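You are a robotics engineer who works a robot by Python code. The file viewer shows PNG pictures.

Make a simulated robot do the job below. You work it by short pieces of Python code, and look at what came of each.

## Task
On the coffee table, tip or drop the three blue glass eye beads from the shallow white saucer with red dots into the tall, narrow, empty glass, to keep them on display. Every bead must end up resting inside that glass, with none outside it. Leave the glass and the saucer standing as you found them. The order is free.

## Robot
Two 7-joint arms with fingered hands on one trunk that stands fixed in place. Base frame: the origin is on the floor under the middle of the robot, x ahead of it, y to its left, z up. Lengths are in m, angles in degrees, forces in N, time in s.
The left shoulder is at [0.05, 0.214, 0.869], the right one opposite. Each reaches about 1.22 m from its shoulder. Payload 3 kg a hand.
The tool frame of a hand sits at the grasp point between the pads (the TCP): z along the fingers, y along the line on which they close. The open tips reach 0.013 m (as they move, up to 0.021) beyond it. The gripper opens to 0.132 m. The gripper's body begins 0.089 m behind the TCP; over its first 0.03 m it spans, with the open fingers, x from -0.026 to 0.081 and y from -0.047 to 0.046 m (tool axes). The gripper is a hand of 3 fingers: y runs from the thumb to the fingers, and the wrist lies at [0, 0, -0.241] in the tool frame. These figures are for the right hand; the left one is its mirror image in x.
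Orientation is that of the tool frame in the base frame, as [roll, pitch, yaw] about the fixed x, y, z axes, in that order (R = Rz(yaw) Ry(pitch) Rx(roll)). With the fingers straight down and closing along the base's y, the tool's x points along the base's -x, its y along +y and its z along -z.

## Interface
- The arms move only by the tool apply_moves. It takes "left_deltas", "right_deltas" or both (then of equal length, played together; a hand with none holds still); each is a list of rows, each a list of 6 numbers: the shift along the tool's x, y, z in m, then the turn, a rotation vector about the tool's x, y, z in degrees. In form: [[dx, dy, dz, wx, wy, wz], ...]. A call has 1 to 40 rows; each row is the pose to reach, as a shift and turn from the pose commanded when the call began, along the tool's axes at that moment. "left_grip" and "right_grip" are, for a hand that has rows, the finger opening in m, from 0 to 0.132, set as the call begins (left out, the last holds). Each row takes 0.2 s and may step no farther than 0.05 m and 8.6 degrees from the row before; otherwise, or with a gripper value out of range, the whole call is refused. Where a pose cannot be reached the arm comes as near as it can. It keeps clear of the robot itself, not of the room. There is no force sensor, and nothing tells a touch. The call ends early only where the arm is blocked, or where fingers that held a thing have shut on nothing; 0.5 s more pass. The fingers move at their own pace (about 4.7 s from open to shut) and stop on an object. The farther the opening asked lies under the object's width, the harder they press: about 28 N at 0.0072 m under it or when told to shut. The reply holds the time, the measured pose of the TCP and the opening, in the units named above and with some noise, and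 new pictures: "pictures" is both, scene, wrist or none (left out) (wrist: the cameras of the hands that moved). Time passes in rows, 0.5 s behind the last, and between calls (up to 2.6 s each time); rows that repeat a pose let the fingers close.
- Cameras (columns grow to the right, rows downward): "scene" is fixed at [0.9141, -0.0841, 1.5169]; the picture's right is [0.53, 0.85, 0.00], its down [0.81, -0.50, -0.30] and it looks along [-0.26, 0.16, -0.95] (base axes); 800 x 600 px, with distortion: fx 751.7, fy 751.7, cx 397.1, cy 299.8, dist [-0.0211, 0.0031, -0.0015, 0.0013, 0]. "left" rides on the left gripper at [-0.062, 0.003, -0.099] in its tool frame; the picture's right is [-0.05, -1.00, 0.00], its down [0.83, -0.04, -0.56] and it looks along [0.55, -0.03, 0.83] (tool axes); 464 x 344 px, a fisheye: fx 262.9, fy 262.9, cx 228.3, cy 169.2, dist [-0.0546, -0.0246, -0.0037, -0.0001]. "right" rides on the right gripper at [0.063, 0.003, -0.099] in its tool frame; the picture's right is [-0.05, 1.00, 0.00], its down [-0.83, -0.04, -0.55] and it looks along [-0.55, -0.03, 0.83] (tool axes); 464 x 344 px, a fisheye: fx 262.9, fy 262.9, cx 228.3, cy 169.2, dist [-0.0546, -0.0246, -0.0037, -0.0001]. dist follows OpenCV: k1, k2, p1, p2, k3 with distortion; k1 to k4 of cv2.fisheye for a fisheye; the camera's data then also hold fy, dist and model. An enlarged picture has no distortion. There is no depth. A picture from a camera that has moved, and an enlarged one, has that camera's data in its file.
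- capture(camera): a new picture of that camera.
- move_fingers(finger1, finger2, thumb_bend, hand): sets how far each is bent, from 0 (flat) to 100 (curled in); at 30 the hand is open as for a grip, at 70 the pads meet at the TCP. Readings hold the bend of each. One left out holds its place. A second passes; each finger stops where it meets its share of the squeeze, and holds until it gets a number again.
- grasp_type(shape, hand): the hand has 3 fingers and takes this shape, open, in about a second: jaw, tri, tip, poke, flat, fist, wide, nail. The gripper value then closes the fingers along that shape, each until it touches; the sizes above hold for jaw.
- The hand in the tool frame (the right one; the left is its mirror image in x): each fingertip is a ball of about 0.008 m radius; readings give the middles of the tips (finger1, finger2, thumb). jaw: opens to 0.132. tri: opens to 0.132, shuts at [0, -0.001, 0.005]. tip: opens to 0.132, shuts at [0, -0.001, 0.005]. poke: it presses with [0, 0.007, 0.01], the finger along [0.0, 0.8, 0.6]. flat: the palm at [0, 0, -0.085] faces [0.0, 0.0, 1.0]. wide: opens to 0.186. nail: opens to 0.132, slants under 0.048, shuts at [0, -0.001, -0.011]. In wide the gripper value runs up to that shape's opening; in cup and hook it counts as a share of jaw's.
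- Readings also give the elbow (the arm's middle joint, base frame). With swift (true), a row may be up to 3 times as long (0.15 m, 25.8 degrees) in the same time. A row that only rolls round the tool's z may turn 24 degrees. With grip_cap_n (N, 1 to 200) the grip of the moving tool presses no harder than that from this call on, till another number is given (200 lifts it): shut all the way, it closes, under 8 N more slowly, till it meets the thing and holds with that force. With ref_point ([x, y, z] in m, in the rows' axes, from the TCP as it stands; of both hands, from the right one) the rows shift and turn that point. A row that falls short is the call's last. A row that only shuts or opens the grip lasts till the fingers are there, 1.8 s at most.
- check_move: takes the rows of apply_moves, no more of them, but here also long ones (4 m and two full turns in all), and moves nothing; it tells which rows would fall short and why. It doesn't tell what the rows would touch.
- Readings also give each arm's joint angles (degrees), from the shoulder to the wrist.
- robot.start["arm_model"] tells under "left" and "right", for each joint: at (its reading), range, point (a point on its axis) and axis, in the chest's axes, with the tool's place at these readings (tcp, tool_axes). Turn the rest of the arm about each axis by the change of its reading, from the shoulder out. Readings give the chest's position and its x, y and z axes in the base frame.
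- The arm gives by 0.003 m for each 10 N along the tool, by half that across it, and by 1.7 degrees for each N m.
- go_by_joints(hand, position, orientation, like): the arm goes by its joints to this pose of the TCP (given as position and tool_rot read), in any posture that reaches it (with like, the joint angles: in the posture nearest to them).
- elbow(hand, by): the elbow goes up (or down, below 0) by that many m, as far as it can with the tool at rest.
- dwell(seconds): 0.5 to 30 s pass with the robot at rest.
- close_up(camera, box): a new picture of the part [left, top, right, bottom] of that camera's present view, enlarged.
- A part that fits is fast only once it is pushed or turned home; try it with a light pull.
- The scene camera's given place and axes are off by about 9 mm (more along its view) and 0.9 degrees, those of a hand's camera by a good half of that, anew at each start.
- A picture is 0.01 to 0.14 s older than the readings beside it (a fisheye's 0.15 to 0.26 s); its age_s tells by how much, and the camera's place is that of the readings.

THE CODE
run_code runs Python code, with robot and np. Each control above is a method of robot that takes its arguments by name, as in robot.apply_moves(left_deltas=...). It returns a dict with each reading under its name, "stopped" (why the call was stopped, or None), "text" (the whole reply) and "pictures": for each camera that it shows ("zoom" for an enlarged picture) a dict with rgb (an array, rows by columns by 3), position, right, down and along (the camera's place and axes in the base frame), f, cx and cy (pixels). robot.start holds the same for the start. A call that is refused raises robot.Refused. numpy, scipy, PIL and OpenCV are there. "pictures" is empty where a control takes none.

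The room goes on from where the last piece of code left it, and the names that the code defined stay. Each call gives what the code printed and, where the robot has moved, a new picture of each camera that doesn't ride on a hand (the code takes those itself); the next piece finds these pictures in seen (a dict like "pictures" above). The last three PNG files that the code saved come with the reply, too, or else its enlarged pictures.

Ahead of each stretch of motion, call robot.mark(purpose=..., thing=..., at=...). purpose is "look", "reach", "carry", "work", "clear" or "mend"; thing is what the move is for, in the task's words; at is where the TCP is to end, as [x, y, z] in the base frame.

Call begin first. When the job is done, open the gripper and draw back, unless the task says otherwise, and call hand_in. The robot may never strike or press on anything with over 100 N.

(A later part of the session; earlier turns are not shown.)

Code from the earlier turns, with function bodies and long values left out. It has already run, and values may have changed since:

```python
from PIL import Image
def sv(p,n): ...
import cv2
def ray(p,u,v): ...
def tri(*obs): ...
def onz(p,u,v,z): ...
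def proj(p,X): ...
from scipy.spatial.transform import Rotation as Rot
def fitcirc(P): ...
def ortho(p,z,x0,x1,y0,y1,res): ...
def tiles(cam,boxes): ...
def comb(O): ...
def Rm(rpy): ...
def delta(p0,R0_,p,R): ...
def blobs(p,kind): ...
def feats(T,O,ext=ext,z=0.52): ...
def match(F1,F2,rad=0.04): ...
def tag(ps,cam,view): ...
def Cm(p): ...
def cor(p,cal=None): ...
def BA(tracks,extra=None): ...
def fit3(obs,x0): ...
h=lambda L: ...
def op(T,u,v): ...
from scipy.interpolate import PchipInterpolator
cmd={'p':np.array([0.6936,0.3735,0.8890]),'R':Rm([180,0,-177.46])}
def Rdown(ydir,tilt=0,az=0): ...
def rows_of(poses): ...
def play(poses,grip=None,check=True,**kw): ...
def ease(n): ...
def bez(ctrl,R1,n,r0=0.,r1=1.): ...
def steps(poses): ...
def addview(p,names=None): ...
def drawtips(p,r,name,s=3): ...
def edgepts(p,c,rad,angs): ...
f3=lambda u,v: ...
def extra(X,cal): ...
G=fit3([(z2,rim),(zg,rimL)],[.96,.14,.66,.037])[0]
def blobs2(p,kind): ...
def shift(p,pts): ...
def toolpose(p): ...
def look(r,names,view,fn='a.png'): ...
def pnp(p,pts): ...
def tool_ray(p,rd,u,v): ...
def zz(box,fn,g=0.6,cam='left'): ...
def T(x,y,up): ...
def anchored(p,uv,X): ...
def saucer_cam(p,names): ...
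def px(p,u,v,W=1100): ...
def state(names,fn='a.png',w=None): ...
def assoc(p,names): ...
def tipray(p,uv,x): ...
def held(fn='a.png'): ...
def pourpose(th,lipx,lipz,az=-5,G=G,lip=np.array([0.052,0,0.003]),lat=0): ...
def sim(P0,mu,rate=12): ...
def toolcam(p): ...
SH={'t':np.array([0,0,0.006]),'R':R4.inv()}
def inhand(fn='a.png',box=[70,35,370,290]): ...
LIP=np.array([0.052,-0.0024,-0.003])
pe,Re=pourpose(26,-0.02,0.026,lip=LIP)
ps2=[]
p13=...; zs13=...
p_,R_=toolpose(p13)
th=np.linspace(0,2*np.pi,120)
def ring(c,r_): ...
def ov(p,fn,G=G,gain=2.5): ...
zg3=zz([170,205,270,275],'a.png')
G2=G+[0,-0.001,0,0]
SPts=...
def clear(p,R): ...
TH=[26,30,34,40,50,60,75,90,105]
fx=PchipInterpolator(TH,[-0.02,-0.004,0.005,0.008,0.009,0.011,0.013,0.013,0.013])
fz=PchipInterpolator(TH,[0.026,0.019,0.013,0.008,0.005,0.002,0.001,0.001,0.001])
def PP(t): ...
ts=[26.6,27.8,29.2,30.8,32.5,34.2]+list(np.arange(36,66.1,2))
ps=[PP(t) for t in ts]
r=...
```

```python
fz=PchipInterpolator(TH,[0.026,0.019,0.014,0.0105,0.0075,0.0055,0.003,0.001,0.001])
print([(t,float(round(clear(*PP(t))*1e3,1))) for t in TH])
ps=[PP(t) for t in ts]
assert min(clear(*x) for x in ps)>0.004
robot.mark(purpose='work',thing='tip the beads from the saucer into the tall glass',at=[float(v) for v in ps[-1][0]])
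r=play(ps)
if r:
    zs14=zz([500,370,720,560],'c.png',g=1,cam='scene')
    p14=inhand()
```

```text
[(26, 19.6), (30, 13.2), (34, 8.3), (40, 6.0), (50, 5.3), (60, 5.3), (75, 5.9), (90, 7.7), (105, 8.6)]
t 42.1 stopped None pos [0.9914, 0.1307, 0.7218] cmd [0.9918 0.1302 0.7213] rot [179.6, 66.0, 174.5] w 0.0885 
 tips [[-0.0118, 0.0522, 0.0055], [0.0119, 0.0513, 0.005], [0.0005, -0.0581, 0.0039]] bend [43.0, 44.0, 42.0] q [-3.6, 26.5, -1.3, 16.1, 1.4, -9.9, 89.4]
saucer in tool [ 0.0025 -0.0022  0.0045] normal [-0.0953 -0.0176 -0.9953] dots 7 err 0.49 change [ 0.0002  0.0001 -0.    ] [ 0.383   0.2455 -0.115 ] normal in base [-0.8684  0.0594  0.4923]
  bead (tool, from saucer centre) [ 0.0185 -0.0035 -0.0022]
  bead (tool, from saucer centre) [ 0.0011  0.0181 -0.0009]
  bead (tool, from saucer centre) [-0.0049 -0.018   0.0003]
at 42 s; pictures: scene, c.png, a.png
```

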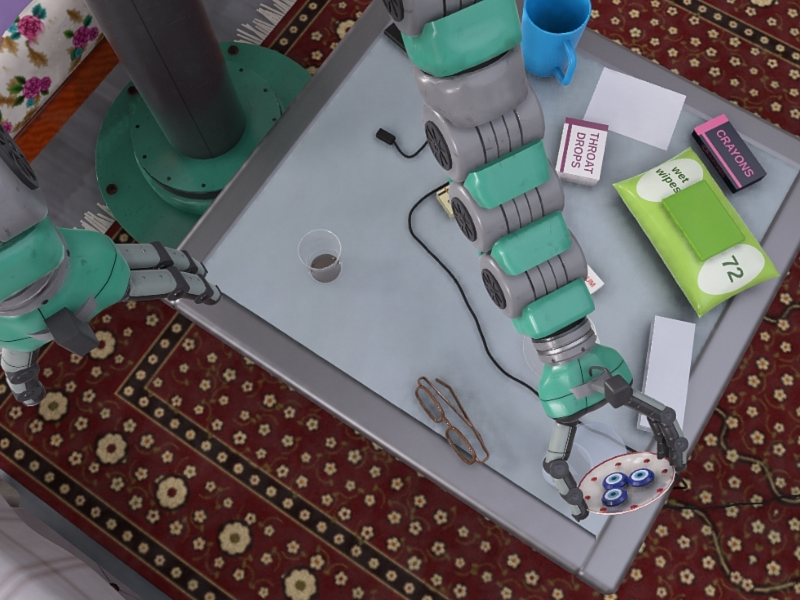

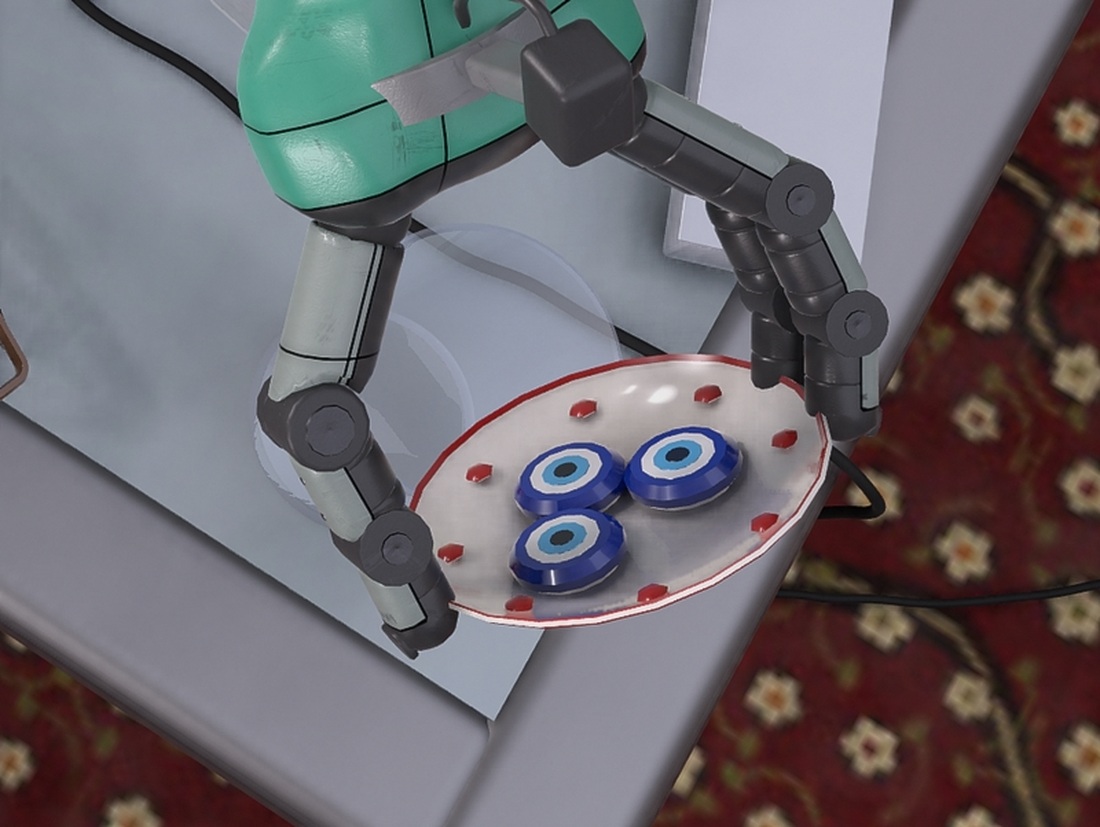

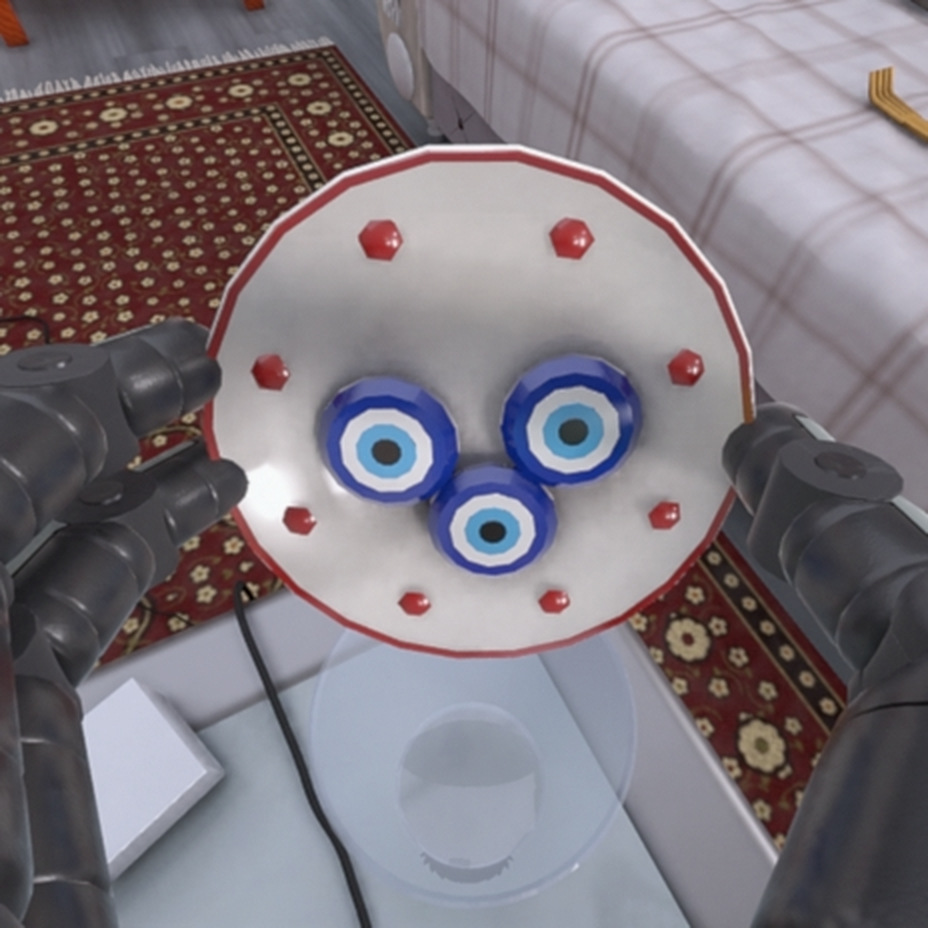

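```python
pts_=[(307,730),(320,668),(350,845),(410,892),(480,907),(543,895),(604,840),(637,730),(625,660)]
c_,r_=fitcirc(np.array([onz(cor(p14),*px(p14,u,v,928),G[2]) for u,v in pts_]));print(c_,r_,G2)
p_,R_=toolpose(p14);print('lip',p_+R_.apply(LIP))
TH=[26,30,34,40,50,60,66,75,85,95,105]
fx=PchipInterpolator(TH,[-0.02,-0.004,0.005,0.008,0.009,0.011,0.012,0.013,0.015,0.018,0.022]);fz=PchipInterpolator(TH,[0.026,0.019,0.014,0.0105,0.0075,0.0055,0.0045,0.003,0.003,0.003,0.003])
print([(t,float(round(clear(*PP(t))*1e3,1))) for t in TH])
ps=[PP(t) for t in [67]+list(np.arange(68.5,86.1,1.75))]
assert min(clear(*x) for x in ps)>0.004 and np.linalg.norm(c_-G2[:2])<0.003
robot.mark(purpose='work',thing='tip the beads from the saucer into the tall glass',at=[float(v) for v in ps[-1][0]])
r=play(ps)
if r:
    zs15=zz([500,370,720,560],'c.png',g=1,cam='scene')
    p15=inhand()
```

```text
[0.9565 0.1306] 0.037709151917597446 [0.9558 0.1309 0.6705 0.0367]
lip [0.9683 0.1313 0.6765]
[(26, 19.9), (30, 13.5), (34, 8.6), (40, 6.2), (50, 5.5), (60, 5.4), (66, 5.6), (75, 5.9), (85, 7.3), (95, 8.0), (105, 7.2)]
t 45.0 stopped None pos [0.9785, 0.1323, 0.7237] cmd [0.9778 0.1314 0.7252] rot [178.6, 85.9, 173.6] w 0.0885 
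 tips [[-0.0118, 0.0522, 0.0055], [0.0119, 0.0513, 0.005], [0.0005, -0.0581, 0.0039]] bend [43.0, 44.0, 42.0] q [-3.2, 28.9, -1.5, 17.6, 1.3, -21.0, 89.6]
saucer in tool [ 0.0026 -0.0022  0.0044] normal [-0.1017 -0.0066 -0.9948] dots 5 err 0.21 change [ 0.0001  0.0001 -0.0001] [ 0.6036  0.3686 -0.2792] normal in base [-0.9816  0.0819  0.1724]
  bead (tool, from saucer centre) [ 0.0183 -0.0035 -0.0024]
  bead (tool, from saucer centre) [ 0.0012  0.0181 -0.0007]
  bead (tool, from saucer centre) [-0.0049 -0.018   0.0001]
at 45 s; pictures: scene, c.png, a.png
```

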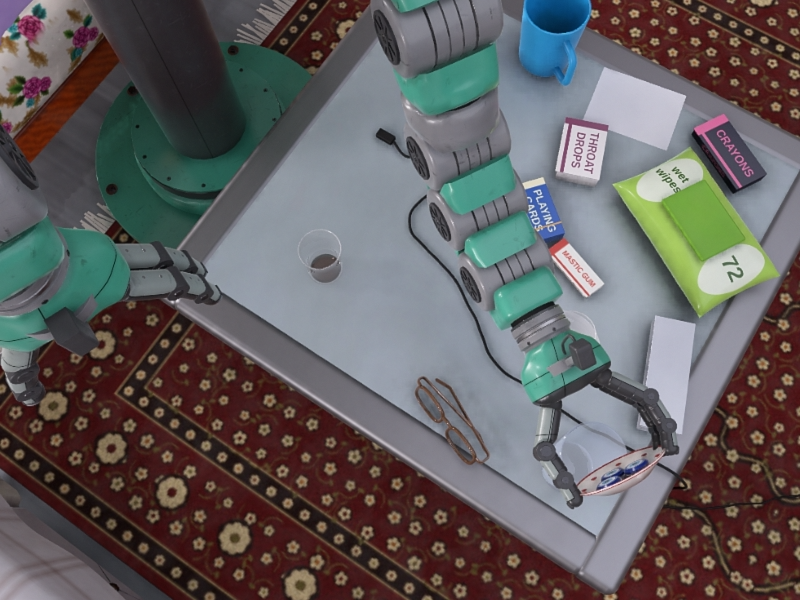

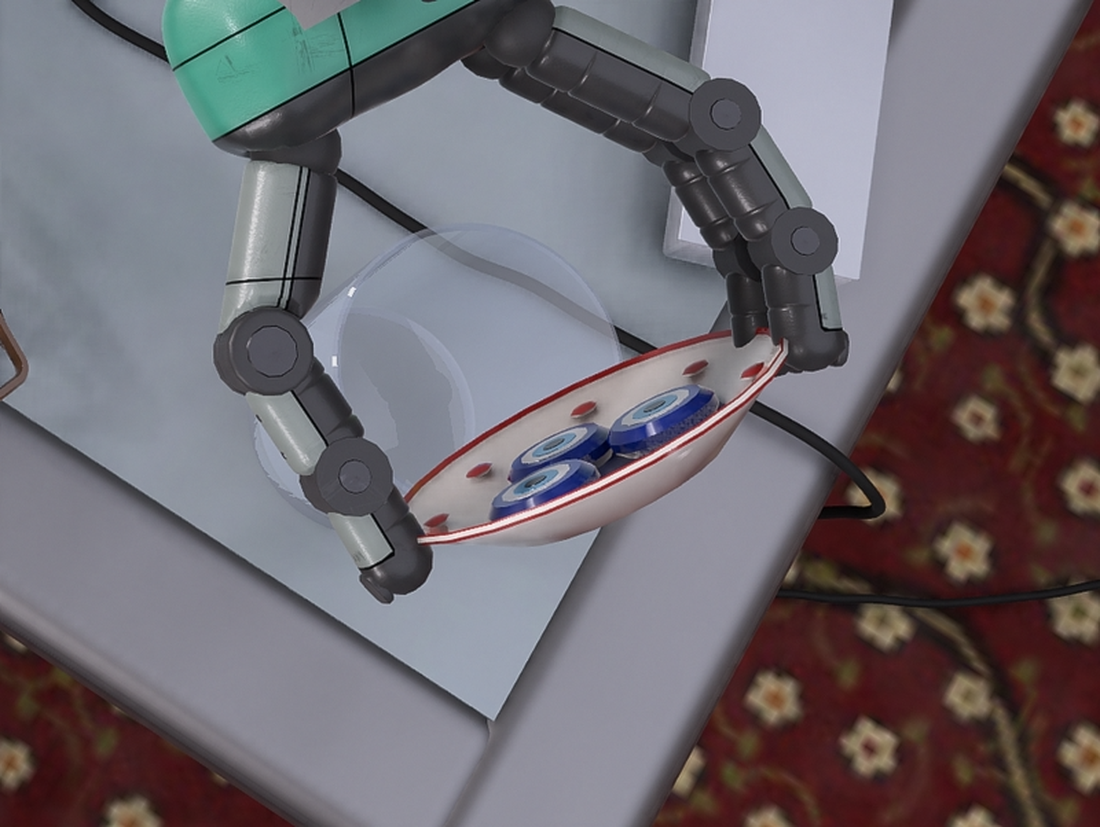

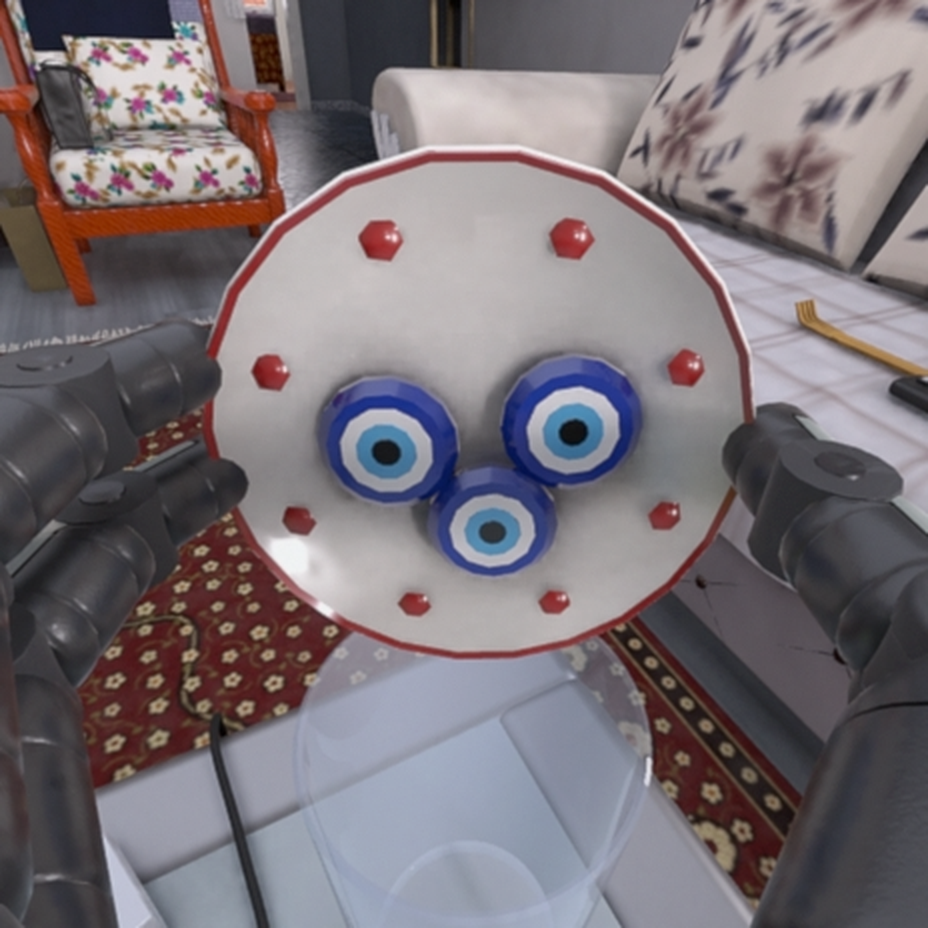

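```python
T2=[86,90,95,100,108,118]
gx=PchipInterpolator(T2,[float(fx(86)),0.018,0.0195,0.021,0.023,0.025]);gz=PchipInterpolator(T2,[0.003,0.0015,0.001,0.001,0.001,0.001]);ga=PchipInterpolator(T2,[-5,-3.5,-1.5,0.5,3,5])
def PQ(t): return pourpose(t,float(gx(t)),float(gz(t)),az=float(ga(t)),G=G2,lip=LIP)
print([(t,float(round(clear(*PQ(t))*1e3,1))) for t in T2])
ps=[PQ(t) for t in [86.8]+list(np.arange(88,102.1,1.4))]
assert min(clear(*x) for x in ps)>0.004
robot.mark(purpose='work',thing='tip the beads from the saucer into the tall glass',at=[float(v) for v in ps[-1][0]])
r=play(ps)
if r:
    zs16=zz([500,370,720,560],'c.png',g=1,cam='scene')
    p16=inhand()
```

```text
[(86, 7.6), (90, 5.8), (95, 5.6), (100, 5.8), (108, 5.4), (118, 4.5)]
t 47.9 stopped None pos [0.9697, 0.1336, 0.7229] cmd [0.9694 0.1336 0.723 ] rot [0.1, 77.7, 1.2] w 0.0884 
 tips [[-0.0118, 0.0522, 0.0055], [0.0119, 0.0513, 0.005], [0.0005, -0.0581, 0.0039]] bend [43.0, 44.0, 42.0] q [-10.3, 33.0, 1.3, 14.8, 9.0, -27.0, 87.0]
saucer in tool [ 0.0026 -0.0024  0.004 ] normal [-0.0925 -0.0068 -0.9957] dots 6 err 0.25 change [ 0.     -0.0002 -0.0005] [ 0.0026 -0.5277  0.1693] normal in base [-0.9923 -0.0275 -0.1207]
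  bead (tool, from saucer centre) [ 0.0183 -0.0033 -0.0022]
  bead (tool, from saucer centre) [ 0.001   0.0183 -0.0007]
  bead (tool, from saucer centre) [-0.0051 -0.0178  0.0001]
at 48 s; pictures: scene, c.png, a.png
```

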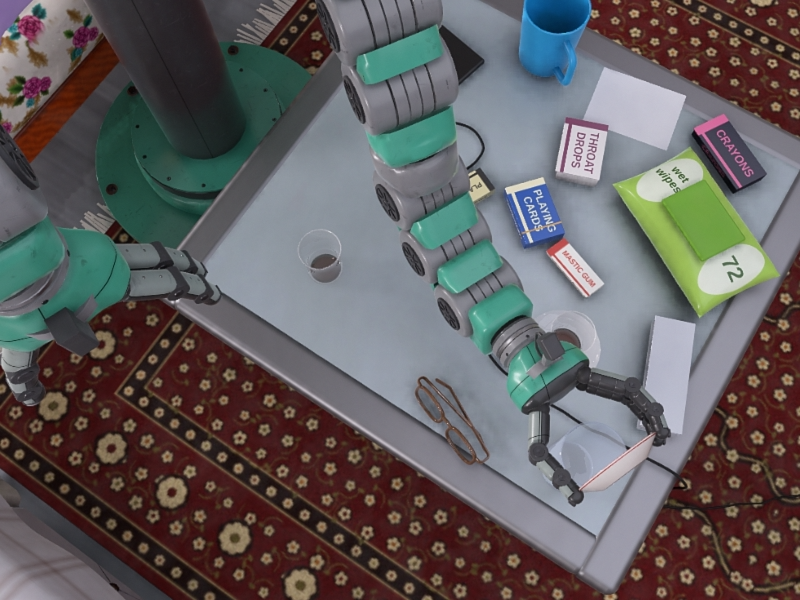

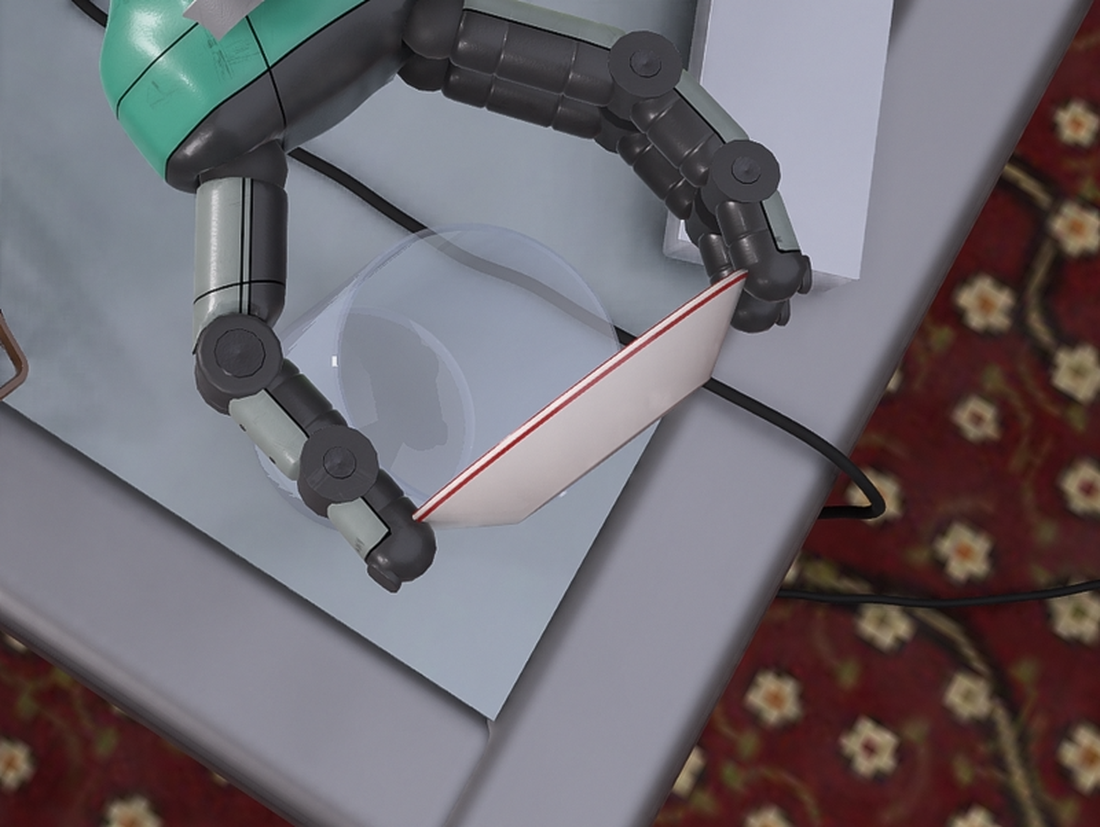

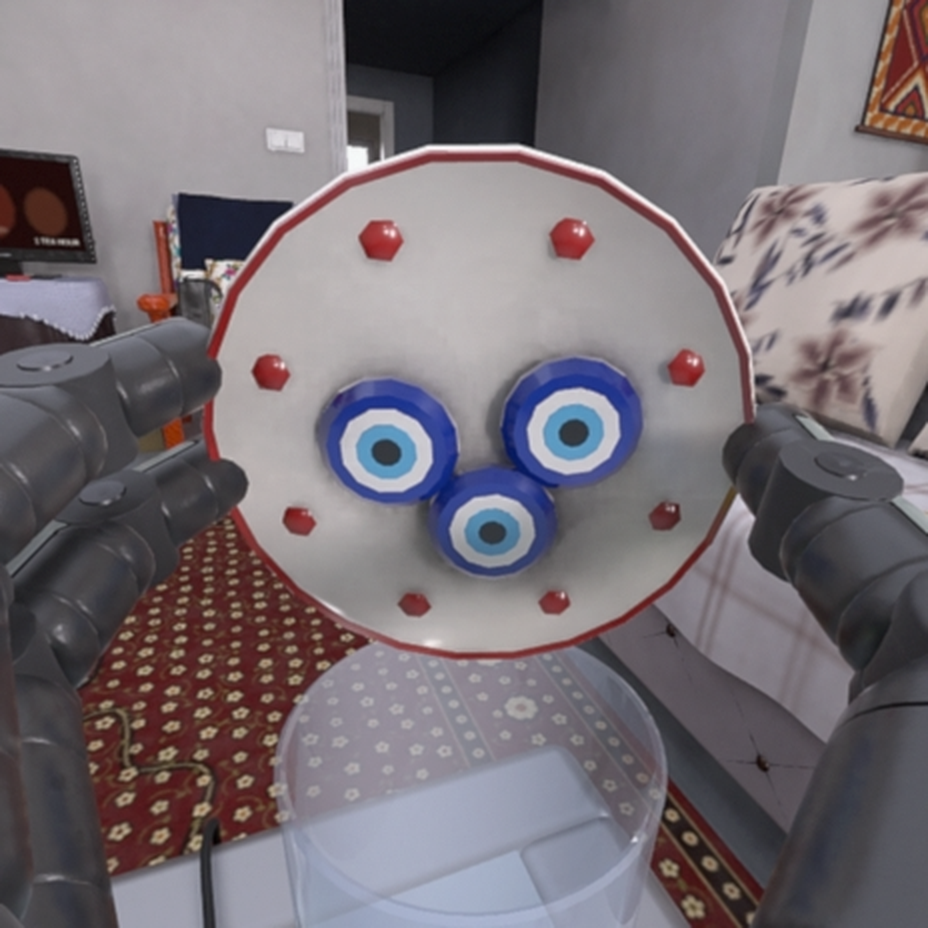

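```python
import shutil, os, time, importlib.util as iu
print(os.cpu_count(), [(c,shutil.which(c)) for c in ('gcc','cc','clang','g++')], [(m,bool(iu.find_spec(m))) for m in ('numba','cffi')])
za16=zz([165,135,285,235],'a.png',g=0.7)
```

```text
2 [('gcc', None), ('cc', None), ('clang', None), ('g++', None)] [('numba', False), ('cffi', False)]
at 48 s; pictures: a.png
```

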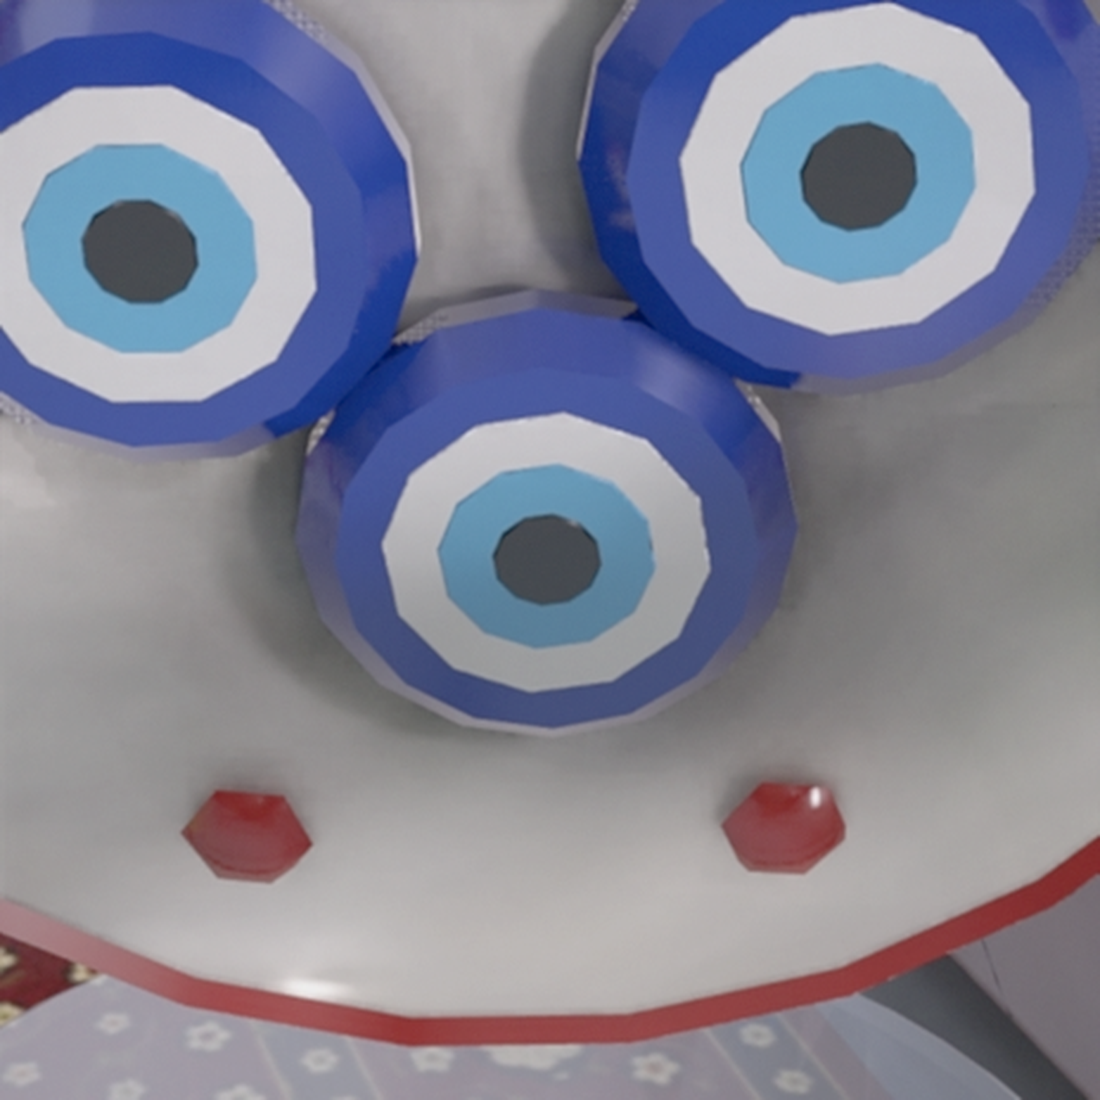

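```python
src='''
import numpy as np,sys,pickle
f4=np.float32
def cr(a,b): return np.stack([a[...,1]*b[...,2]-a[...,2]*b[...,1],a[...,2]*b[...,0]-a[...,0]*b[...,2],a[...,0]*b[...,1]-a[...,1]*b[...,0]],-1)
def run(S,T=3.0,dt=3e-4):
    # mm units. bodies 0..2 beads, 3 saucer, 4 glass. world: x away from robot, z up, origin at the mouth's middle
    N=len(S);g=lambda k:np.array([s[k] for s in S],float)
    e,h1,h2,mu,mub=g('e'),g('h1'),g('h2'),g('mu'),g('mub');o=np.ones(N);H=3.75
    bead=(-o,14-e,e-H,H-e,e);floor=(-o,33*o,-4.2*o,-.8*o,.8*o);r1=(33.6*o,46*o,-4.4*o,h1-.6,.6*o);r2=(41*o,46*o,0*o,h2-.6,.6*o);gl=(35.7*o,35.8*o,-150*o,-o,o)
    sl=[]
    for i in range(3):
        for sg in (1,-1):
            c=(14-e,sg*(H-e),e)
            for b,bx in [(3,floor),(3,r1),(3,r2),(4,gl)]+[(j,bead) for j in range(3) if j!=i]: sl.append((i,c,b,bx,0))
        sl+=[(3,(33.6*o,h1-.6,.6*o),i,bead,1),(3,(41*o,h2-.6,.6*o),i,bead,1),(3,(46*o,np.maximum(h1,h2)-.6,.6*o),i,bead,1),(4,(35.75*o,-o,o),i,bead,1)]
    A=np.array([s[0] for s in sl]);B=np.array([s[2] for s in sl]);C=np.array([s[1] for s in sl]).transpose(1,2,0).astype(f4);X=np.array([s[3] for s in sl]).transpose(1,2,0).astype(f4);loc=np.array([s[4] for s in sl])>0
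    K=40;u=((np.arange(K)+.5)/K*2-1).astype(f4);span=np.where(loc,.47,np.pi).astype(f4)
    MU=np.where(((A<3)&(B<3))[None],mub[:,None],mu[:,None]);W=np.where((A<3)&(B<3),.3,.5)
    inc=np.zeros((3,len(sl)));[ (inc.__setitem__((i,A==i),1),inc.__setitem__((i,B==i),-1)) for i in range(3)]
    th0,rate,lx,lz,ly,thm=g('th0'),g('rate'),g('lx'),g('lz'),g('ly'),g('thm')
    def sau(t):
        tt=max(t-.15,0);tt=tt-.08*(1-np.exp(-tt/.08));th=np.radians(np.minimum(th0+rate*tt,thm));c,s=np.cos(th),np.sin(th);z=0*c
        R=np.stack([np.stack([c,z,-s],1),np.stack([z,z+1,z],1),np.stack([s,z,c],1)],1)
        return np.stack([lx,ly,lz],1)-R@np.array([-50,0,10.5]),R,th
    P=np.zeros((N,5,3));R=np.tile(np.eye(3),(N,5,1,1));V=np.zeros((N,5,3));Om=V.copy()
    P[:,3],R[:,3],th=sau(0);q=g('q');rng=np.random.default_rng(0)
    for i in range(3):
        P[:,i]=P[:,3]+np.einsum('nij,nj->ni',R[:,3],np.c_[-q[:,i,0],q[:,i,1],H*o]);a=rng.uniform(0,6,N);z=0*a
        R[:,i]=R[:,3]@np.stack([np.stack([np.cos(a),-np.sin(a),z],1),np.stack([np.sin(a),np.cos(a),z],1),np.stack([z,z,z+1],1)],1)
    L=np.zeros((N,3,3));Ia,It=98.,53.7;sp=np.zeros((N,len(sl),3));k=4e5;cd=g('cd')
    cross=np.full((N,3,3),np.nan);fin=np.full((N,3),np.nan)
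    for it in range(int(T/dt)):
        p,r,t2=sau((it+1)*dt);V[:,3]=(p-P[:,3])/dt;Om[:,3,1]=-(t2-th)/dt;P[:,3],R[:,3],th=p,r,t2
        live=np.c_[np.isnan(fin),np.ones((N,2),bool)]
        if it%8==0: n_,s_=np.nonzero(live[:,A]&live[:,B])
        a,b=A[s_],B[s_];Ra,Rb=R[n_,a],R[n_,b];Rt=Rb.transpose(0,2,1);M=(Rt@Ra).astype(f4);d=P[n_,a]-P[n_,b];t=np.einsum('nij,nj->ni',Rt,d).astype(f4)
        dl=np.einsum('nji,nj->ni',Ra,-d);an=np.where(loc[s_],np.arctan2(dl[:,1],dl[:,0]),0).astype(f4)[:,None]+span[s_,None]*u
        c=C[:,n_,s_];x=X[:,n_,s_][...,None];cx,cy=c[0][:,None]*np.cos(an),c[0][:,None]*np.sin(an);t=t+M[:,:,2]*c[1][:,None]
        px,py,pz=[t[:,j,None]+M[:,j,0,None]*cx+M[:,j,1,None]*cy for j in range(3)]
        rr=np.sqrt(px*px+py*py)+1e-9;dr=rr-np.clip(rr,x[0],x[1]);dz=pz-np.clip(pz,x[2],x[3]);ds=np.sqrt(dr*dr+dz*dz)+1e-9
        pen=c[2][:,None]+x[4]-ds;pm=pen.max(1);m=pm>0;nn,ss=n_[m],s_[m]
        w=np.maximum(pen[m],0)**2+1e-20;w/=w.sum(1,keepdims=True);px,py,pz=px[m],py[m],pz[m];kk=w*dr[m]/ds[m]/rr[m]
        n=np.stack([(kk*px).sum(1),(kk*py).sum(1),(w*dz[m]/ds[m]).sum(1)],1);n/=np.linalg.norm(n,axis=1,keepdims=True)+1e-12
        rb=np.einsum('nij,nj->ni',Rb[m],np.stack([(w*px).sum(1),(w*py).sum(1),(w*pz).sum(1)],1));n=np.einsum('nij,nj->ni',Rb[m],n);rb-=n*c[2][m,None];ra=rb-d[m];a,b=a[m],b[m]
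        v=V[nn,a]+cr(Om[nn,a],ra)-V[nn,b]-cr(Om[nn,b],rb);vn=(v*n).sum(1);vt=v-vn[:,None]*n
        fn=np.maximum(k*pm[m]*(1+pm[m]*3)-cd[nn]*vn,0);s0=sp[nn,ss]+vt*dt;s0-=n*(s0*n).sum(1,keepdims=True);lim=MU[nn,ss]*fn
        s0*=np.minimum(1,lim/(.5*k*np.linalg.norm(s0,axis=1)+1e-9))[:,None]
        ft=-.5*k*s0-250*vt;ft*=np.minimum(1,lim/(np.linalg.norm(ft,axis=1)+1e-9))[:,None];sp[:]=0;sp[nn,ss]=s0
        f=(fn[:,None]*n+ft)*W[ss,None];F=np.zeros((N,5,3));Q=F.copy()
        np.add.at(F,(nn,a),f);np.add.at(F,(nn,b),-f);np.add.at(Q,(nn,a),cr(ra,f));np.add.at(Q,(nn,b),-cr(rb,f))
        if it%8==0: kp=pm>-2.5;n_,s_=n_[kp],s_[kp]
        F[...,2]-=9810;lv=live[:,:3,None];V[:,:3]=(V[:,:3]+F[:,:3]*dt)*lv;L=(L+Q[:,:3]*dt)*lv
        ax=R[:,:3,:,2];La=(L*ax).sum(2,keepdims=True)*ax;Om[:,:3]=La/Ia+(L-La)/It;P[:,:3]+=V[:,:3]*dt
        z=ax+cr(Om[:,:3],ax)*dt;z/=np.linalg.norm(z,axis=2,keepdims=True);xx=R[:,:3,:,0];xx=xx+cr(Om[:,:3],xx)*dt;y=cr(z,xx);y/=np.linalg.norm(y,axis=2,keepdims=True);R[:,:3]=np.stack([cr(y,z),y,z],-1)
        nw=(P[:,:3,2]<6)&np.isnan(cross[...,0]);cross[nw]=np.concatenate([P[:,:3,:2],np.tile(np.degrees(th)[:,None,None],(1,3,1))],2)[nw]
        nw=(P[:,:3,2]<-25)&np.isnan(fin);fin[nw]=np.hypot(P[:,:3,0],P[:,:3,1])[nw]
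        if not np.isnan(fin).any(): break
    return cross,fin
if __name__=='__main__':
    S,T=pickle.load(open(sys.argv[1],'rb'));pickle.dump(run(S,T),open(sys.argv[1]+'.out','wb'))
'''
open('beadmodel.py','w').write(src)
import pickle,subprocess,sys
def launch(name,S,T):
    if os.path.exists(name+'.out'): os.remove(name+'.out')
    pickle.dump((S,T),open(name,'wb'));return subprocess.Popen([sys.executable,'beadmodel.py',name],stderr=open(name+'.err','w'))
def rot2(q,a): a=np.radians(a);return q@np.array([[np.cos(a),np.sin(a)],[-np.sin(a),np.cos(a)]])
arc=lambda a:np.array([[19*np.cos(np.radians(a+d)),19*np.sin(np.radians(a+d))] for d in (0,95,-95)])
two=lambda a:rot2(np.array([[-11.42,0],[12.84,14.0],[12.84,-14.0]]),a)
VAR=[dict(e=e,h1=h1,h2=h2,mu=mu,mub=mu,cd=600) for e,h1 in ((.4,2.8),(.4,4),(.4,6),(2.3,4),(2.3,6)) for h2 in (1,10) for mu in (.25,.35)]
def scen(**k): return [{**v,**dict(lx=22,lz=1,ly=0,thm=135),**k} for v in VAR]
Sa=scen(q=arc(-10),th0=90,rate=10);Sb=scen(q=two(3),th0=70,rate=14)
t0=time.time();pr=[launch('ma',Sa,4),launch('mb',Sb,4)]
for p in pr:
    try: p.wait(timeout=max(1,100-(time.time()-t0)))
    except Exception as ex: print('still running')
print(time.time()-t0,open('ma.err').read()[-1500:])
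def show(name,S,full=True):
    c,f=pickle.load(open(name+'.out','rb'))
    for s,cc,ff in zip(S,c,f): print(s['e'],s['h1'],s['h2'],s['mu'],np.round(cc).tolist(),'OUT' if (ff>35).any() else 'stuck' if np.isnan(ff).any() else 'ok')
for n,S in (('ma',Sa),('mb',Sb)):
    if os.path.exists(n+'.out'): print(n);show(n,S)
```

```text
7.605934143066406 
ma
0.4 2.8 1 0.25 [[10.0, -2.0, 90.0], [8.0, 29.0, 90.0], [6.0, -36.0, 90.0]] OUT
0.4 2.8 1 0.35 [[10.0, -2.0, 90.0], [9.0, 29.0, 90.0], [5.0, -36.0, 90.0]] OUT
0.4 2.8 10 0.25 [[9.0, -2.0, 90.0], [-3.0, 18.0, 91.0], [-3.0, -30.0, 90.0]] ok
0.4 2.8 10 0.35 [[6.0, -1.0, 91.0], [1.0, 19.0, 91.0], [-3.0, -30.0, 91.0]] ok
0.4 4 1 0.25 [[7.0, -2.0, 97.0], [3.0, 28.0, 97.0], [-2.0, -34.0, 97.0]] OUT
0.4 4 1 0.35 [[7.0, -2.0, 100.0], [1.0, 28.0, 100.0], [-6.0, -33.0, 100.0]] OUT
0.4 4 10 0.25 [[7.0, -4.0, 98.0], [-4.0, 22.0, 98.0], [-3.0, -34.0, 98.0]] OUT
0.4 4 10 0.35 [[5.0, -1.0, 100.0], [1.0, 28.0, 100.0], [-6.0, -33.0, 100.0]] OUT
0.4 6 1 0.25 [[3.0, -2.0, 105.0], [-4.0, 27.0, 105.0], [-11.0, -32.0, 105.0]] OUT
0.4 6 1 0.35 [[2.0, -3.0, 110.0], [-7.0, 27.0, 110.0], [-15.0, -30.0, 110.0]] OUT
0.4 6 10 0.25 [[3.0, -2.0, 105.0], [-4.0, 27.0, 105.0], [-11.0, -31.0, 105.0]] OUT
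0.4 6 10 0.35 [[2.0, -3.0, 110.0], [-7.0, 26.0, 110.0], [-16.0, -30.0, 110.0]] OUT
2.3 4 1 0.25 [[9.0, 2.0, 90.0], [8.0, 26.0, 90.0], [8.0, -28.0, 90.0]] ok
2.3 4 1 0.35 [[9.0, 0.0, 90.0], [8.0, 26.0, 90.0], [6.0, -30.0, 91.0]] ok
2.3 4 10 0.25 [[6.0, 0.0, 90.0], [5.0, 23.0, 90.0], [3.0, -25.0, 90.0]] ok
2.3 4 10 0.35 [[7.0, 0.0, 90.0], [4.0, 22.0, 90.0], [1.0, -25.0, 91.0]] ok
2.3 6 1 0.25 [[2.0, -3.0, 106.0], [-4.0, 26.0, 106.0], [-12.0, -32.0, 106.0]] OUT
2.3 6 1 0.35 [[1.0, -2.0, 111.0], [-7.0, 25.0, 111.0], [-17.0, -29.0, 111.0]] OUT
2.3 6 10 0.25 [[3.0, -4.0, 105.0], [-4.0, 26.0, 106.0], [-12.0, -32.0, 105.0]] OUT
2.3 6 10 0.35 [[1.0, -2.0, 112.0], [-7.0, 25.0, 112.0], [-17.0, -29.0, 112.0]] OUT
mb
0.4 2.8 1 0.25 [[-21.0, 2.0, 90.0], [10.0, 14.0, 90.0], [10.0, -12.0, 90.0]] ok
0.4 2.8 1 0.35 [[-21.0, 2.0, 90.0], [10.0, 15.0, 90.0], [11.0, -12.0, 90.0]] ok
0.4 2.8 10 0.25 [[-21.0, 1.0, 91.0], [7.0, 15.0, 91.0], [7.0, -13.0, 91.0]] ok
0.4 2.8 10 0.35 [[-22.0, 1.0, 91.0], [8.0, 15.0, 91.0], [7.0, -13.0, 91.0]] ok
0.4 4 1 0.25 [[-24.0, 1.0, 95.0], [7.0, 15.0, 95.0], [8.0, -13.0, 95.0]] ok
0.4 4 1 0.35 [[-24.0, 1.0, 95.0], [7.0, 15.0, 95.0], [8.0, -12.0, 95.0]] ok
0.4 4 10 0.25 [[-24.0, 1.0, 95.0], [6.0, 15.0, 95.0], [6.0, -13.0, 95.0]] ok
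0.4 4 10 0.35 [[-24.0, 1.0, 95.0], [5.0, 15.0, 96.0], [4.0, -12.0, 96.0]] ok
0.4 6 1 0.25 [[-27.0, 1.0, 101.0], [3.0, 15.0, 102.0], [3.0, -13.0, 102.0]] ok
0.4 6 1 0.35 [[-28.0, 1.0, 103.0], [2.0, 16.0, 103.0], [3.0, -13.0, 103.0]] ok
0.4 6 10 0.25 [[-28.0, 1.0, 102.0], [3.0, 15.0, 102.0], [3.0, -13.0, 102.0]] ok
0.4 6 10 0.35 [[-28.0, 1.0, 102.0], [2.0, 16.0, 102.0], [3.0, -13.0, 102.0]] ok
2.3 4 1 0.25 [[-21.0, 1.0, 92.0], [8.0, 14.0, 92.0], [9.0, -12.0, 92.0]] ok
2.3 4 1 0.35 [[-21.0, 2.0, 92.0], [8.0, 14.0, 92.0], [9.0, -12.0, 92.0]] ok
2.3 4 10 0.25 [[-21.0, 2.0, 92.0], [6.0, 14.0, 92.0], [6.0, -12.0, 92.0]] ok
2.3 4 10 0.35 [[-21.0, 2.0, 92.0], [6.0, 14.0, 92.0], [6.0, -12.0, 92.0]] ok
2.3 6 1 0.25 [[-25.0, 1.0, 99.0], [4.0, 14.0, 99.0], [5.0, -12.0, 99.0]] ok
2.3 6 1 0.35 [[-25.0, 1.0, 99.0], [5.0, 14.0, 99.0], [5.0, -12.0, 99.0]] ok
2.3 6 10 0.25 [[-26.0, 1.0, 99.0], [4.0, 14.0, 99.0], [5.0, -11.0, 99.0]] ok
2.3 6 10 0.35 [[-25.0, 1.0, 99.0], [5.0, 14.0, 99.0], [5.0, -12.0, 99.0]] ok
at 48 s; pictures: none, as the robot has not moved
```

```python
VAR=[dict(e=e,h1=h1,h2=h2,mu=mu,mub=mu,cd=cd) for e,h1 in ((.4,3.7),(.4,4.5),(.4,6),(.4,8),(2.3,5),(2.3,7)) for h2,cd in ((1,600),(10,900)) for mu in (.25,.36)]
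def batch(cases,T=4):
    h=(len(cases)+1)//2;parts=[cases[:h],cases[h:]]
    pr=[launch(n,sum([scen(**c[1]) for c in P],[]),T) for n,P in zip(('ma','mb'),parts)]
    for p in pr: p.wait(timeout=170)
    o=[pickle.load(open(n+'.out','rb')) for n in ('ma','mb')];c=np.concatenate([x[0] for x in o]).reshape(len(cases),-1,3,3);f=np.concatenate([x[1] for x in o]).reshape(len(cases),-1,3)
    for cs,cc,ff in zip(cases,c,f):
        rr_=np.hypot(cc[...,0],cc[...,1])
        print(cs[0],'out',int((ff>35).any(1).sum()),'stuck',int(np.isnan(ff).any(1).sum()),'max r',np.nanmax(rr_,0).round(),'mean xy',np.nanmean(cc[...,:2],0).round().tolist(),'tilt',np.nanmin(cc[...,2]).round(),np.nanmax(cc[...,2]).round())
    return c,f
t0=time.time()
c,f=batch([(('asym',a,'rate',rt),dict(q=two(a),th0=80,rate=rt,lx=27,lz=4)) for rt in (12,40) for a in (0,8,14,20,26)],3)
print(time.time()-t0)
```

```text
('asym', 0, 'rate', 12) out 0 stuck 4 max r [24. 19. 19.] mean xy [[-19.0, -0.0], [10.0, 13.0], [10.0, -13.0]] tilt 93.0 108.0
('asym', 8, 'rate', 12) out 0 stuck 4 max r [24. 21. 17.] mean xy [[-19.0, 2.0], [9.0, 16.0], [10.0, -10.0]] tilt 93.0 108.0
('asym', 14, 'rate', 12) out 0 stuck 4 max r [25. 23. 15.] mean xy [[-19.0, 3.0], [9.0, 19.0], [10.0, -8.0]] tilt 93.0 113.0
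('asym', 20, 'rate', 12) out 0 stuck 3 max r [25. 26. 16.] mean xy [[-20.0, 3.0], [7.0, 21.0], [10.0, -6.0]] tilt 93.0 113.0
('asym', 26, 'rate', 12) out 0 stuck 1 max r [25. 28. 14.] mean xy [[-21.0, 1.0], [6.0, 22.0], [9.0, -5.0]] tilt 92.0 113.0
('asym', 0, 'rate', 40) out 0 stuck 0 max r [27. 17. 17.] mean xy [[-22.0, -0.0], [6.0, 13.0], [6.0, -14.0]] tilt 100.0 125.0
('asym', 8, 'rate', 40) out 0 stuck 0 max r [27. 20. 15.] mean xy [[-22.0, 1.0], [5.0, 17.0], [7.0, -10.0]] tilt 99.0 124.0
('asym', 14, 'rate', 40) out 0 stuck 0 max r [27. 22. 14.] mean xy [[-23.0, 2.0], [5.0, 19.0], [7.0, -8.0]] tilt 99.0 123.0
('asym', 20, 'rate', 40) out 0 stuck 0 max r [30. 25. 13.] mean xy [[-24.0, 2.0], [4.0, 21.0], [7.0, -6.0]] tilt 99.0 121.0
('asym', 26, 'rate', 40) out 0 stuck 0 max r [31. 26. 13.] mean xy [[-25.0, 0.0], [3.0, 23.0], [7.0, -5.0]] tilt 99.0 120.0
28.846985340118408
at 48 s; pictures: none, as the robot has not moved
```

```python
p_,R_=toolpose(p16);J={}
for nm,uv,x in (('f mid',(644,61),-0.022),('f dist',(746,168),-0.0215),('f tip',(770,275),-0.012),('t mid',(237,353),-0.011),('t dist',(338,461),-0.0105),('t tip',(407,545),0),('t base',(245,180),0),('f base',(415,15),-0.012)):
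    o,d=ray(cor(zs16),*px(zs16,*uv));o=R_.inv().apply(o-p_);d=R_.inv().apply(d);J[nm]=o+d*(x-o[0])/d[0];print(nm,J[nm])
HP=[]
def seg(a,b,x,r_):
    for t in np.linspace(0,1,15): q=a+(b-a)*t;HP.append([x,q[1],q[2],r_])
for f_,xs,r_ in (('f',(-.012,.012),0.0095),('t',(0,),0.0105)):
    for x in xs:
        seg(J[f_+' tip'],J[f_+' dist'],x,r_-0.001);seg(J[f_+' dist'],J[f_+' mid'],x,r_);seg(J[f_+' mid'],J[f_+' base'],x,r_+0.001)
        for k in ('dist','mid'):
            for a in np.arange(0,6.28,0.4):
                for sx in (-0.0105,0.0105): HP.append([x+sx,J[f_+' '+k][1]+0.0105*np.cos(a),J[f_+' '+k][2]+0.0105*np.sin(a),0])
for y in np.linspace(-0.022,0.022,5):
    for z in (-0.11,-0.13): HP.append([0,y,z,0.029])
for z in (-0.15,-0.18,-0.21): HP.append([0,0,z,0.045])
HP=np.array(HP);TEA=np.array([0.825,0.218,0.605,0.03])
def hclear(p,R,g=G2):
    X=p+R.apply(HP[:,:3])-g[:3];return np.min(np.hypot(np.maximum(np.hypot(X[:,0],X[:,1])-g[3],0),np.maximum(X[:,2],0))-HP[:,3])
SN=np.array([-0.092,-0.015,-0.9956]);SN/=np.linalg.norm(SN);ST=np.array([0.0025,-0.0023,0.0044])
sx=np.array([1.,0,0]);sx-=SN*(sx@SN);sx/=np.linalg.norm(sx);RS=Rot.from_matrix(np.stack([sx,np.cross(-SN,sx),-SN],1))  # saucer-aligned tool axes
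def spose(tilt,roll,lx,lz,ly,az):
    Rb=Rdown(90+az,tilt,az);R=Rb*Rot.from_euler('z',-roll,degrees=True)*RS.inv()
    e=np.array([np.cos(np.radians(az)),np.sin(np.radians(az)),0]);n=np.array([-e[1],e[0],0])
    c=G2[:3]+e*lx+n*ly+[0,0,lz]-Rb.apply([0.05,0,-0.0034]);return c-R.apply(ST),R
SPts=np.vstack([ring([0,0,z],r_) for z,r_ in [(0.0034,0.0525),(0.001,0.052)]+[(z,0.047) for z in (0,-0.003,-0.006,-0.009)]+[(-0.0125,r_) for r_ in np.arange(0.002,0.0475,0.003)]])
p,R=spose(96.7,0,0.0215,0.001,0,1.2);print(p,cmd['p'],np.degrees((R.inv()*cmd['R']).magnitude()),spose(90,20,0,0,0,0)[1].apply([0,1,0]))
for roll in (15,20,25):
    print(roll,[(t,[float(round(1e3*v,1)) for v in (clear(*P),hclear(*P),hclear(*P,TEA))]) for t in (85,95,103,110,116) for P in [spose(t,roll,0.029,0.005,-0.004,3)]])
print(robot.check_move(left_deltas=rows_of([spose(70,0,0.025,0.02,0,1),spose(65,60,0.025,0.045,0,1),spose(85,20,0.029,0.005,-.004,3),spose(105,20,0.029,0.005,-.004,3),spose(116,20,0.029,0.005,-.004,3)]))['text'])
c,f=batch([((a,lx,ly),dict(q=two(a),th0=88,rate=12,lx=lx,lz=6,ly=ly)) for a in (17,23) for lx in (26,29,32) for ly in (-2,-6)],3)
```

```text
f mid [-0.022   0.0607 -0.0503]
f dist [-0.0215  0.0621 -0.016 ]
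f tip [-0.012   0.0523  0.0057]
t mid [-0.011  -0.0614 -0.0513]
t dist [-0.0105 -0.058  -0.0173]
t tip [ 0.     -0.0551  0.0057]
t base [ 0.     -0.0304 -0.0873]
f base [-0.012   0.0274 -0.0942]
[0.97   0.1336 0.7231] [0.9694 0.1336 0.723 ] 0.8604087368469133 [ 0.015   0.9401 -0.3407]
15 [(85, [4.2, 22.3, 93.2]), (95, [4.5, 15.7, 68.9]), (103, [4.7, 11.0, 50.3]), (110, [4.6, 8.6, 36.5]), (116, [4.6, 8.2, 27.8])]
20 [(85, [4.2, 17.4, 93.7]), (95, [4.4, 10.7, 69.6]), (103, [4.7, 5.9, 51.2]), (110, [4.6, 4.8, 37.6]), (116, [4.6, 4.4, 29.0])]
25 [(85, [4.2, 12.1, 94.2]), (95, [4.4, 6.1, 70.5]), (103, [4.7, 1.2, 52.2]), (110, [4.7, 0.8, 38.8]), (116, [4.6, 0.3, 30.3])]
left hand would fall short: row 5 (row 5: joint 2 at its end (1 is at the shoulder); short by 0.006 m and 7.0 degrees; no clear posture reaches the last pose from here; it does with the tool turned by [7.0, 7.0, -12.0] degrees about the base axes)
left fingertips at the last pose, as now bent (base frame): [[0.965, 0.184, 0.717], [0.977, 0.175, 0.698], [0.958, 0.075, 0.74]]
(17, 26, -2) out 0 stuck 0 max r [27. 23. 15.] mean xy [[-21.0, 1.0], [6.0, 18.0], [7.0, -8.0]] tilt 92.0 116.0
(17, 26, -6) out 0 stuck 0 max r [27. 19. 17.] mean xy [[-22.0, -3.0], [6.0, 14.0], [7.0, -12.0]] tilt 92.0 115.0
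(17, 29, -2) out 0 stuck 0 max r [24. 25. 17.] mean xy [[-18.0, 1.0], [9.0, 18.0], [10.0, -8.0]] tilt 92.0 117.0
(17, 29, -6) out 0 stuck 0 max r [24. 21. 19.] mean xy [[-18.0, -3.0], [9.0, 14.0], [10.0, -12.0]] tilt 93.0 115.0
(17, 32, -2) out 0 stuck 0 max r [21. 26. 20.] mean xy [[-15.0, 1.0], [12.0, 18.0], [13.0, -8.0]] tilt 92.0 116.0
(17, 32, -6) out 0 stuck 0 max r [21. 23. 22.] mean xy [[-15.0, -3.0], [12.0, 14.0], [13.0, -12.0]] tilt 92.0 115.0
(23, 26, -2) out 0 stuck 0 max r [27. 25. 16.] mean xy [[-22.0, 1.0], [5.0, 20.0], [7.0, -7.0]] tilt 92.0 115.0
(23, 26, -6) out 0 stuck 0 max r [27. 21. 16.] mean xy [[-22.0, -3.0], [5.0, 16.0], [7.0, -10.0]] tilt 92.0 114.0
(23, 29, -2) out 0 stuck 0 max r [24. 26. 16.] mean xy [[-19.0, 1.0], [8.0, 20.0], [11.0, -7.0]] tilt 91.0 113.0
(23, 29, -6) out 0 stuck 0 max r [27. 23. 18.] mean xy [[-20.0, -3.0], [8.0, 17.0], [10.0, -10.0]] tilt 91.0 114.0
(23, 32, -2) out 0 stuck 0 max r [21. 28. 19.] mean xy [[-16.0, 1.0], [11.0, 20.0], [13.0, -7.0]] tilt 92.0 114.0
(23, 32, -6) out 0 stuck 0 max r [21. 25. 21.] mean xy [[-16.0, -3.0], [11.0, 17.0], [13.0, -10.0]] tilt 92.0 115.0
at 48 s; pictures: scene
```

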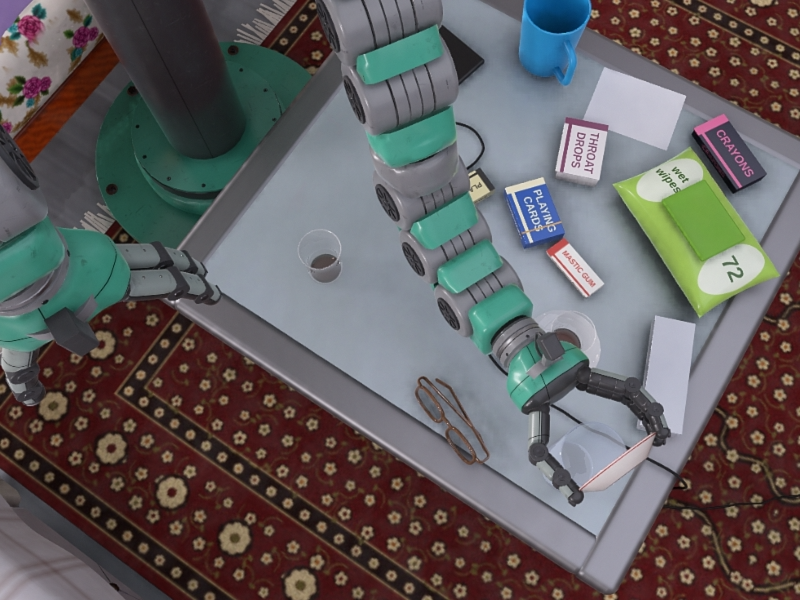

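```python
def keypath(keys,n=None):
    K=np.array(keys,float);f=PchipInterpolator(K[:,0],K[:,1:]);return [spose(*f(i)) for i in range(1,int(K[-1,0])+1)]
ps=keypath([(-1,96.7,0,0.021,0.001,0,0.6),(0,96.7,0,0.021,0.001,0,0.6),(2,92,0,0.019,0.003,0,0.6),(5,78,4,0.017,0.014,0,0.8),(8,68,22,0.017,0.028,0,1),(10,66,33,0.017,0.033,0,1),(13,66,42,0.017,0.035,0,1),(17,66,50,0.017,0.035,0,1)])
print(steps(ps),np.round([[clear(*P),hclear(*P)] for P in ps],3).min(0))
assert min(min(clear(*P),hclear(*P)) for P in ps)>0.004
robot.mark(purpose='work',thing='settle the beads in the saucer for tipping',at=[float(v) for v in ps[-1][0]])
r=play(ps)
if r:
    zs17=zz([500,370,720,560],'c.png',g=1,cam='scene')
    p17=inhand()
```

```text
(np.float64(0.005393956556997024), np.float64(7.822643418756113)) [0.006 0.02 ]
t 51.7 stopped None pos [0.9922, 0.1333, 0.7504] cmd [0.9918 0.1347 0.7513] rot [-116.1, 38.6, -102.4] w 0.0881 
 tips [[-0.0118, 0.0522, 0.0055], [0.0119, 0.0513, 0.005], [0.0005, -0.0581, 0.0039]] bend [43.0, 44.0, 42.0] q [-12.6, 25.9, 2.9, 16.6, 19.9, -11.8, 124.9]
saucer in tool [ 0.0023 -0.0024  0.0041] normal [-0.0942 -0.0197 -0.9954] dots 6 err 0.72 change [-0.0003  0.      0.0001] [-0.7196  0.0964  0.2047] normal in base [-0.9093 -0.0145  0.4159]
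  bead (tool, from saucer centre) [ 0.0187 -0.0025 -0.0022]
  bead (tool, from saucer centre) [ 0.0007  0.0184 -0.0009]
at 52 s; pictures: scene, c.png, a.png
```

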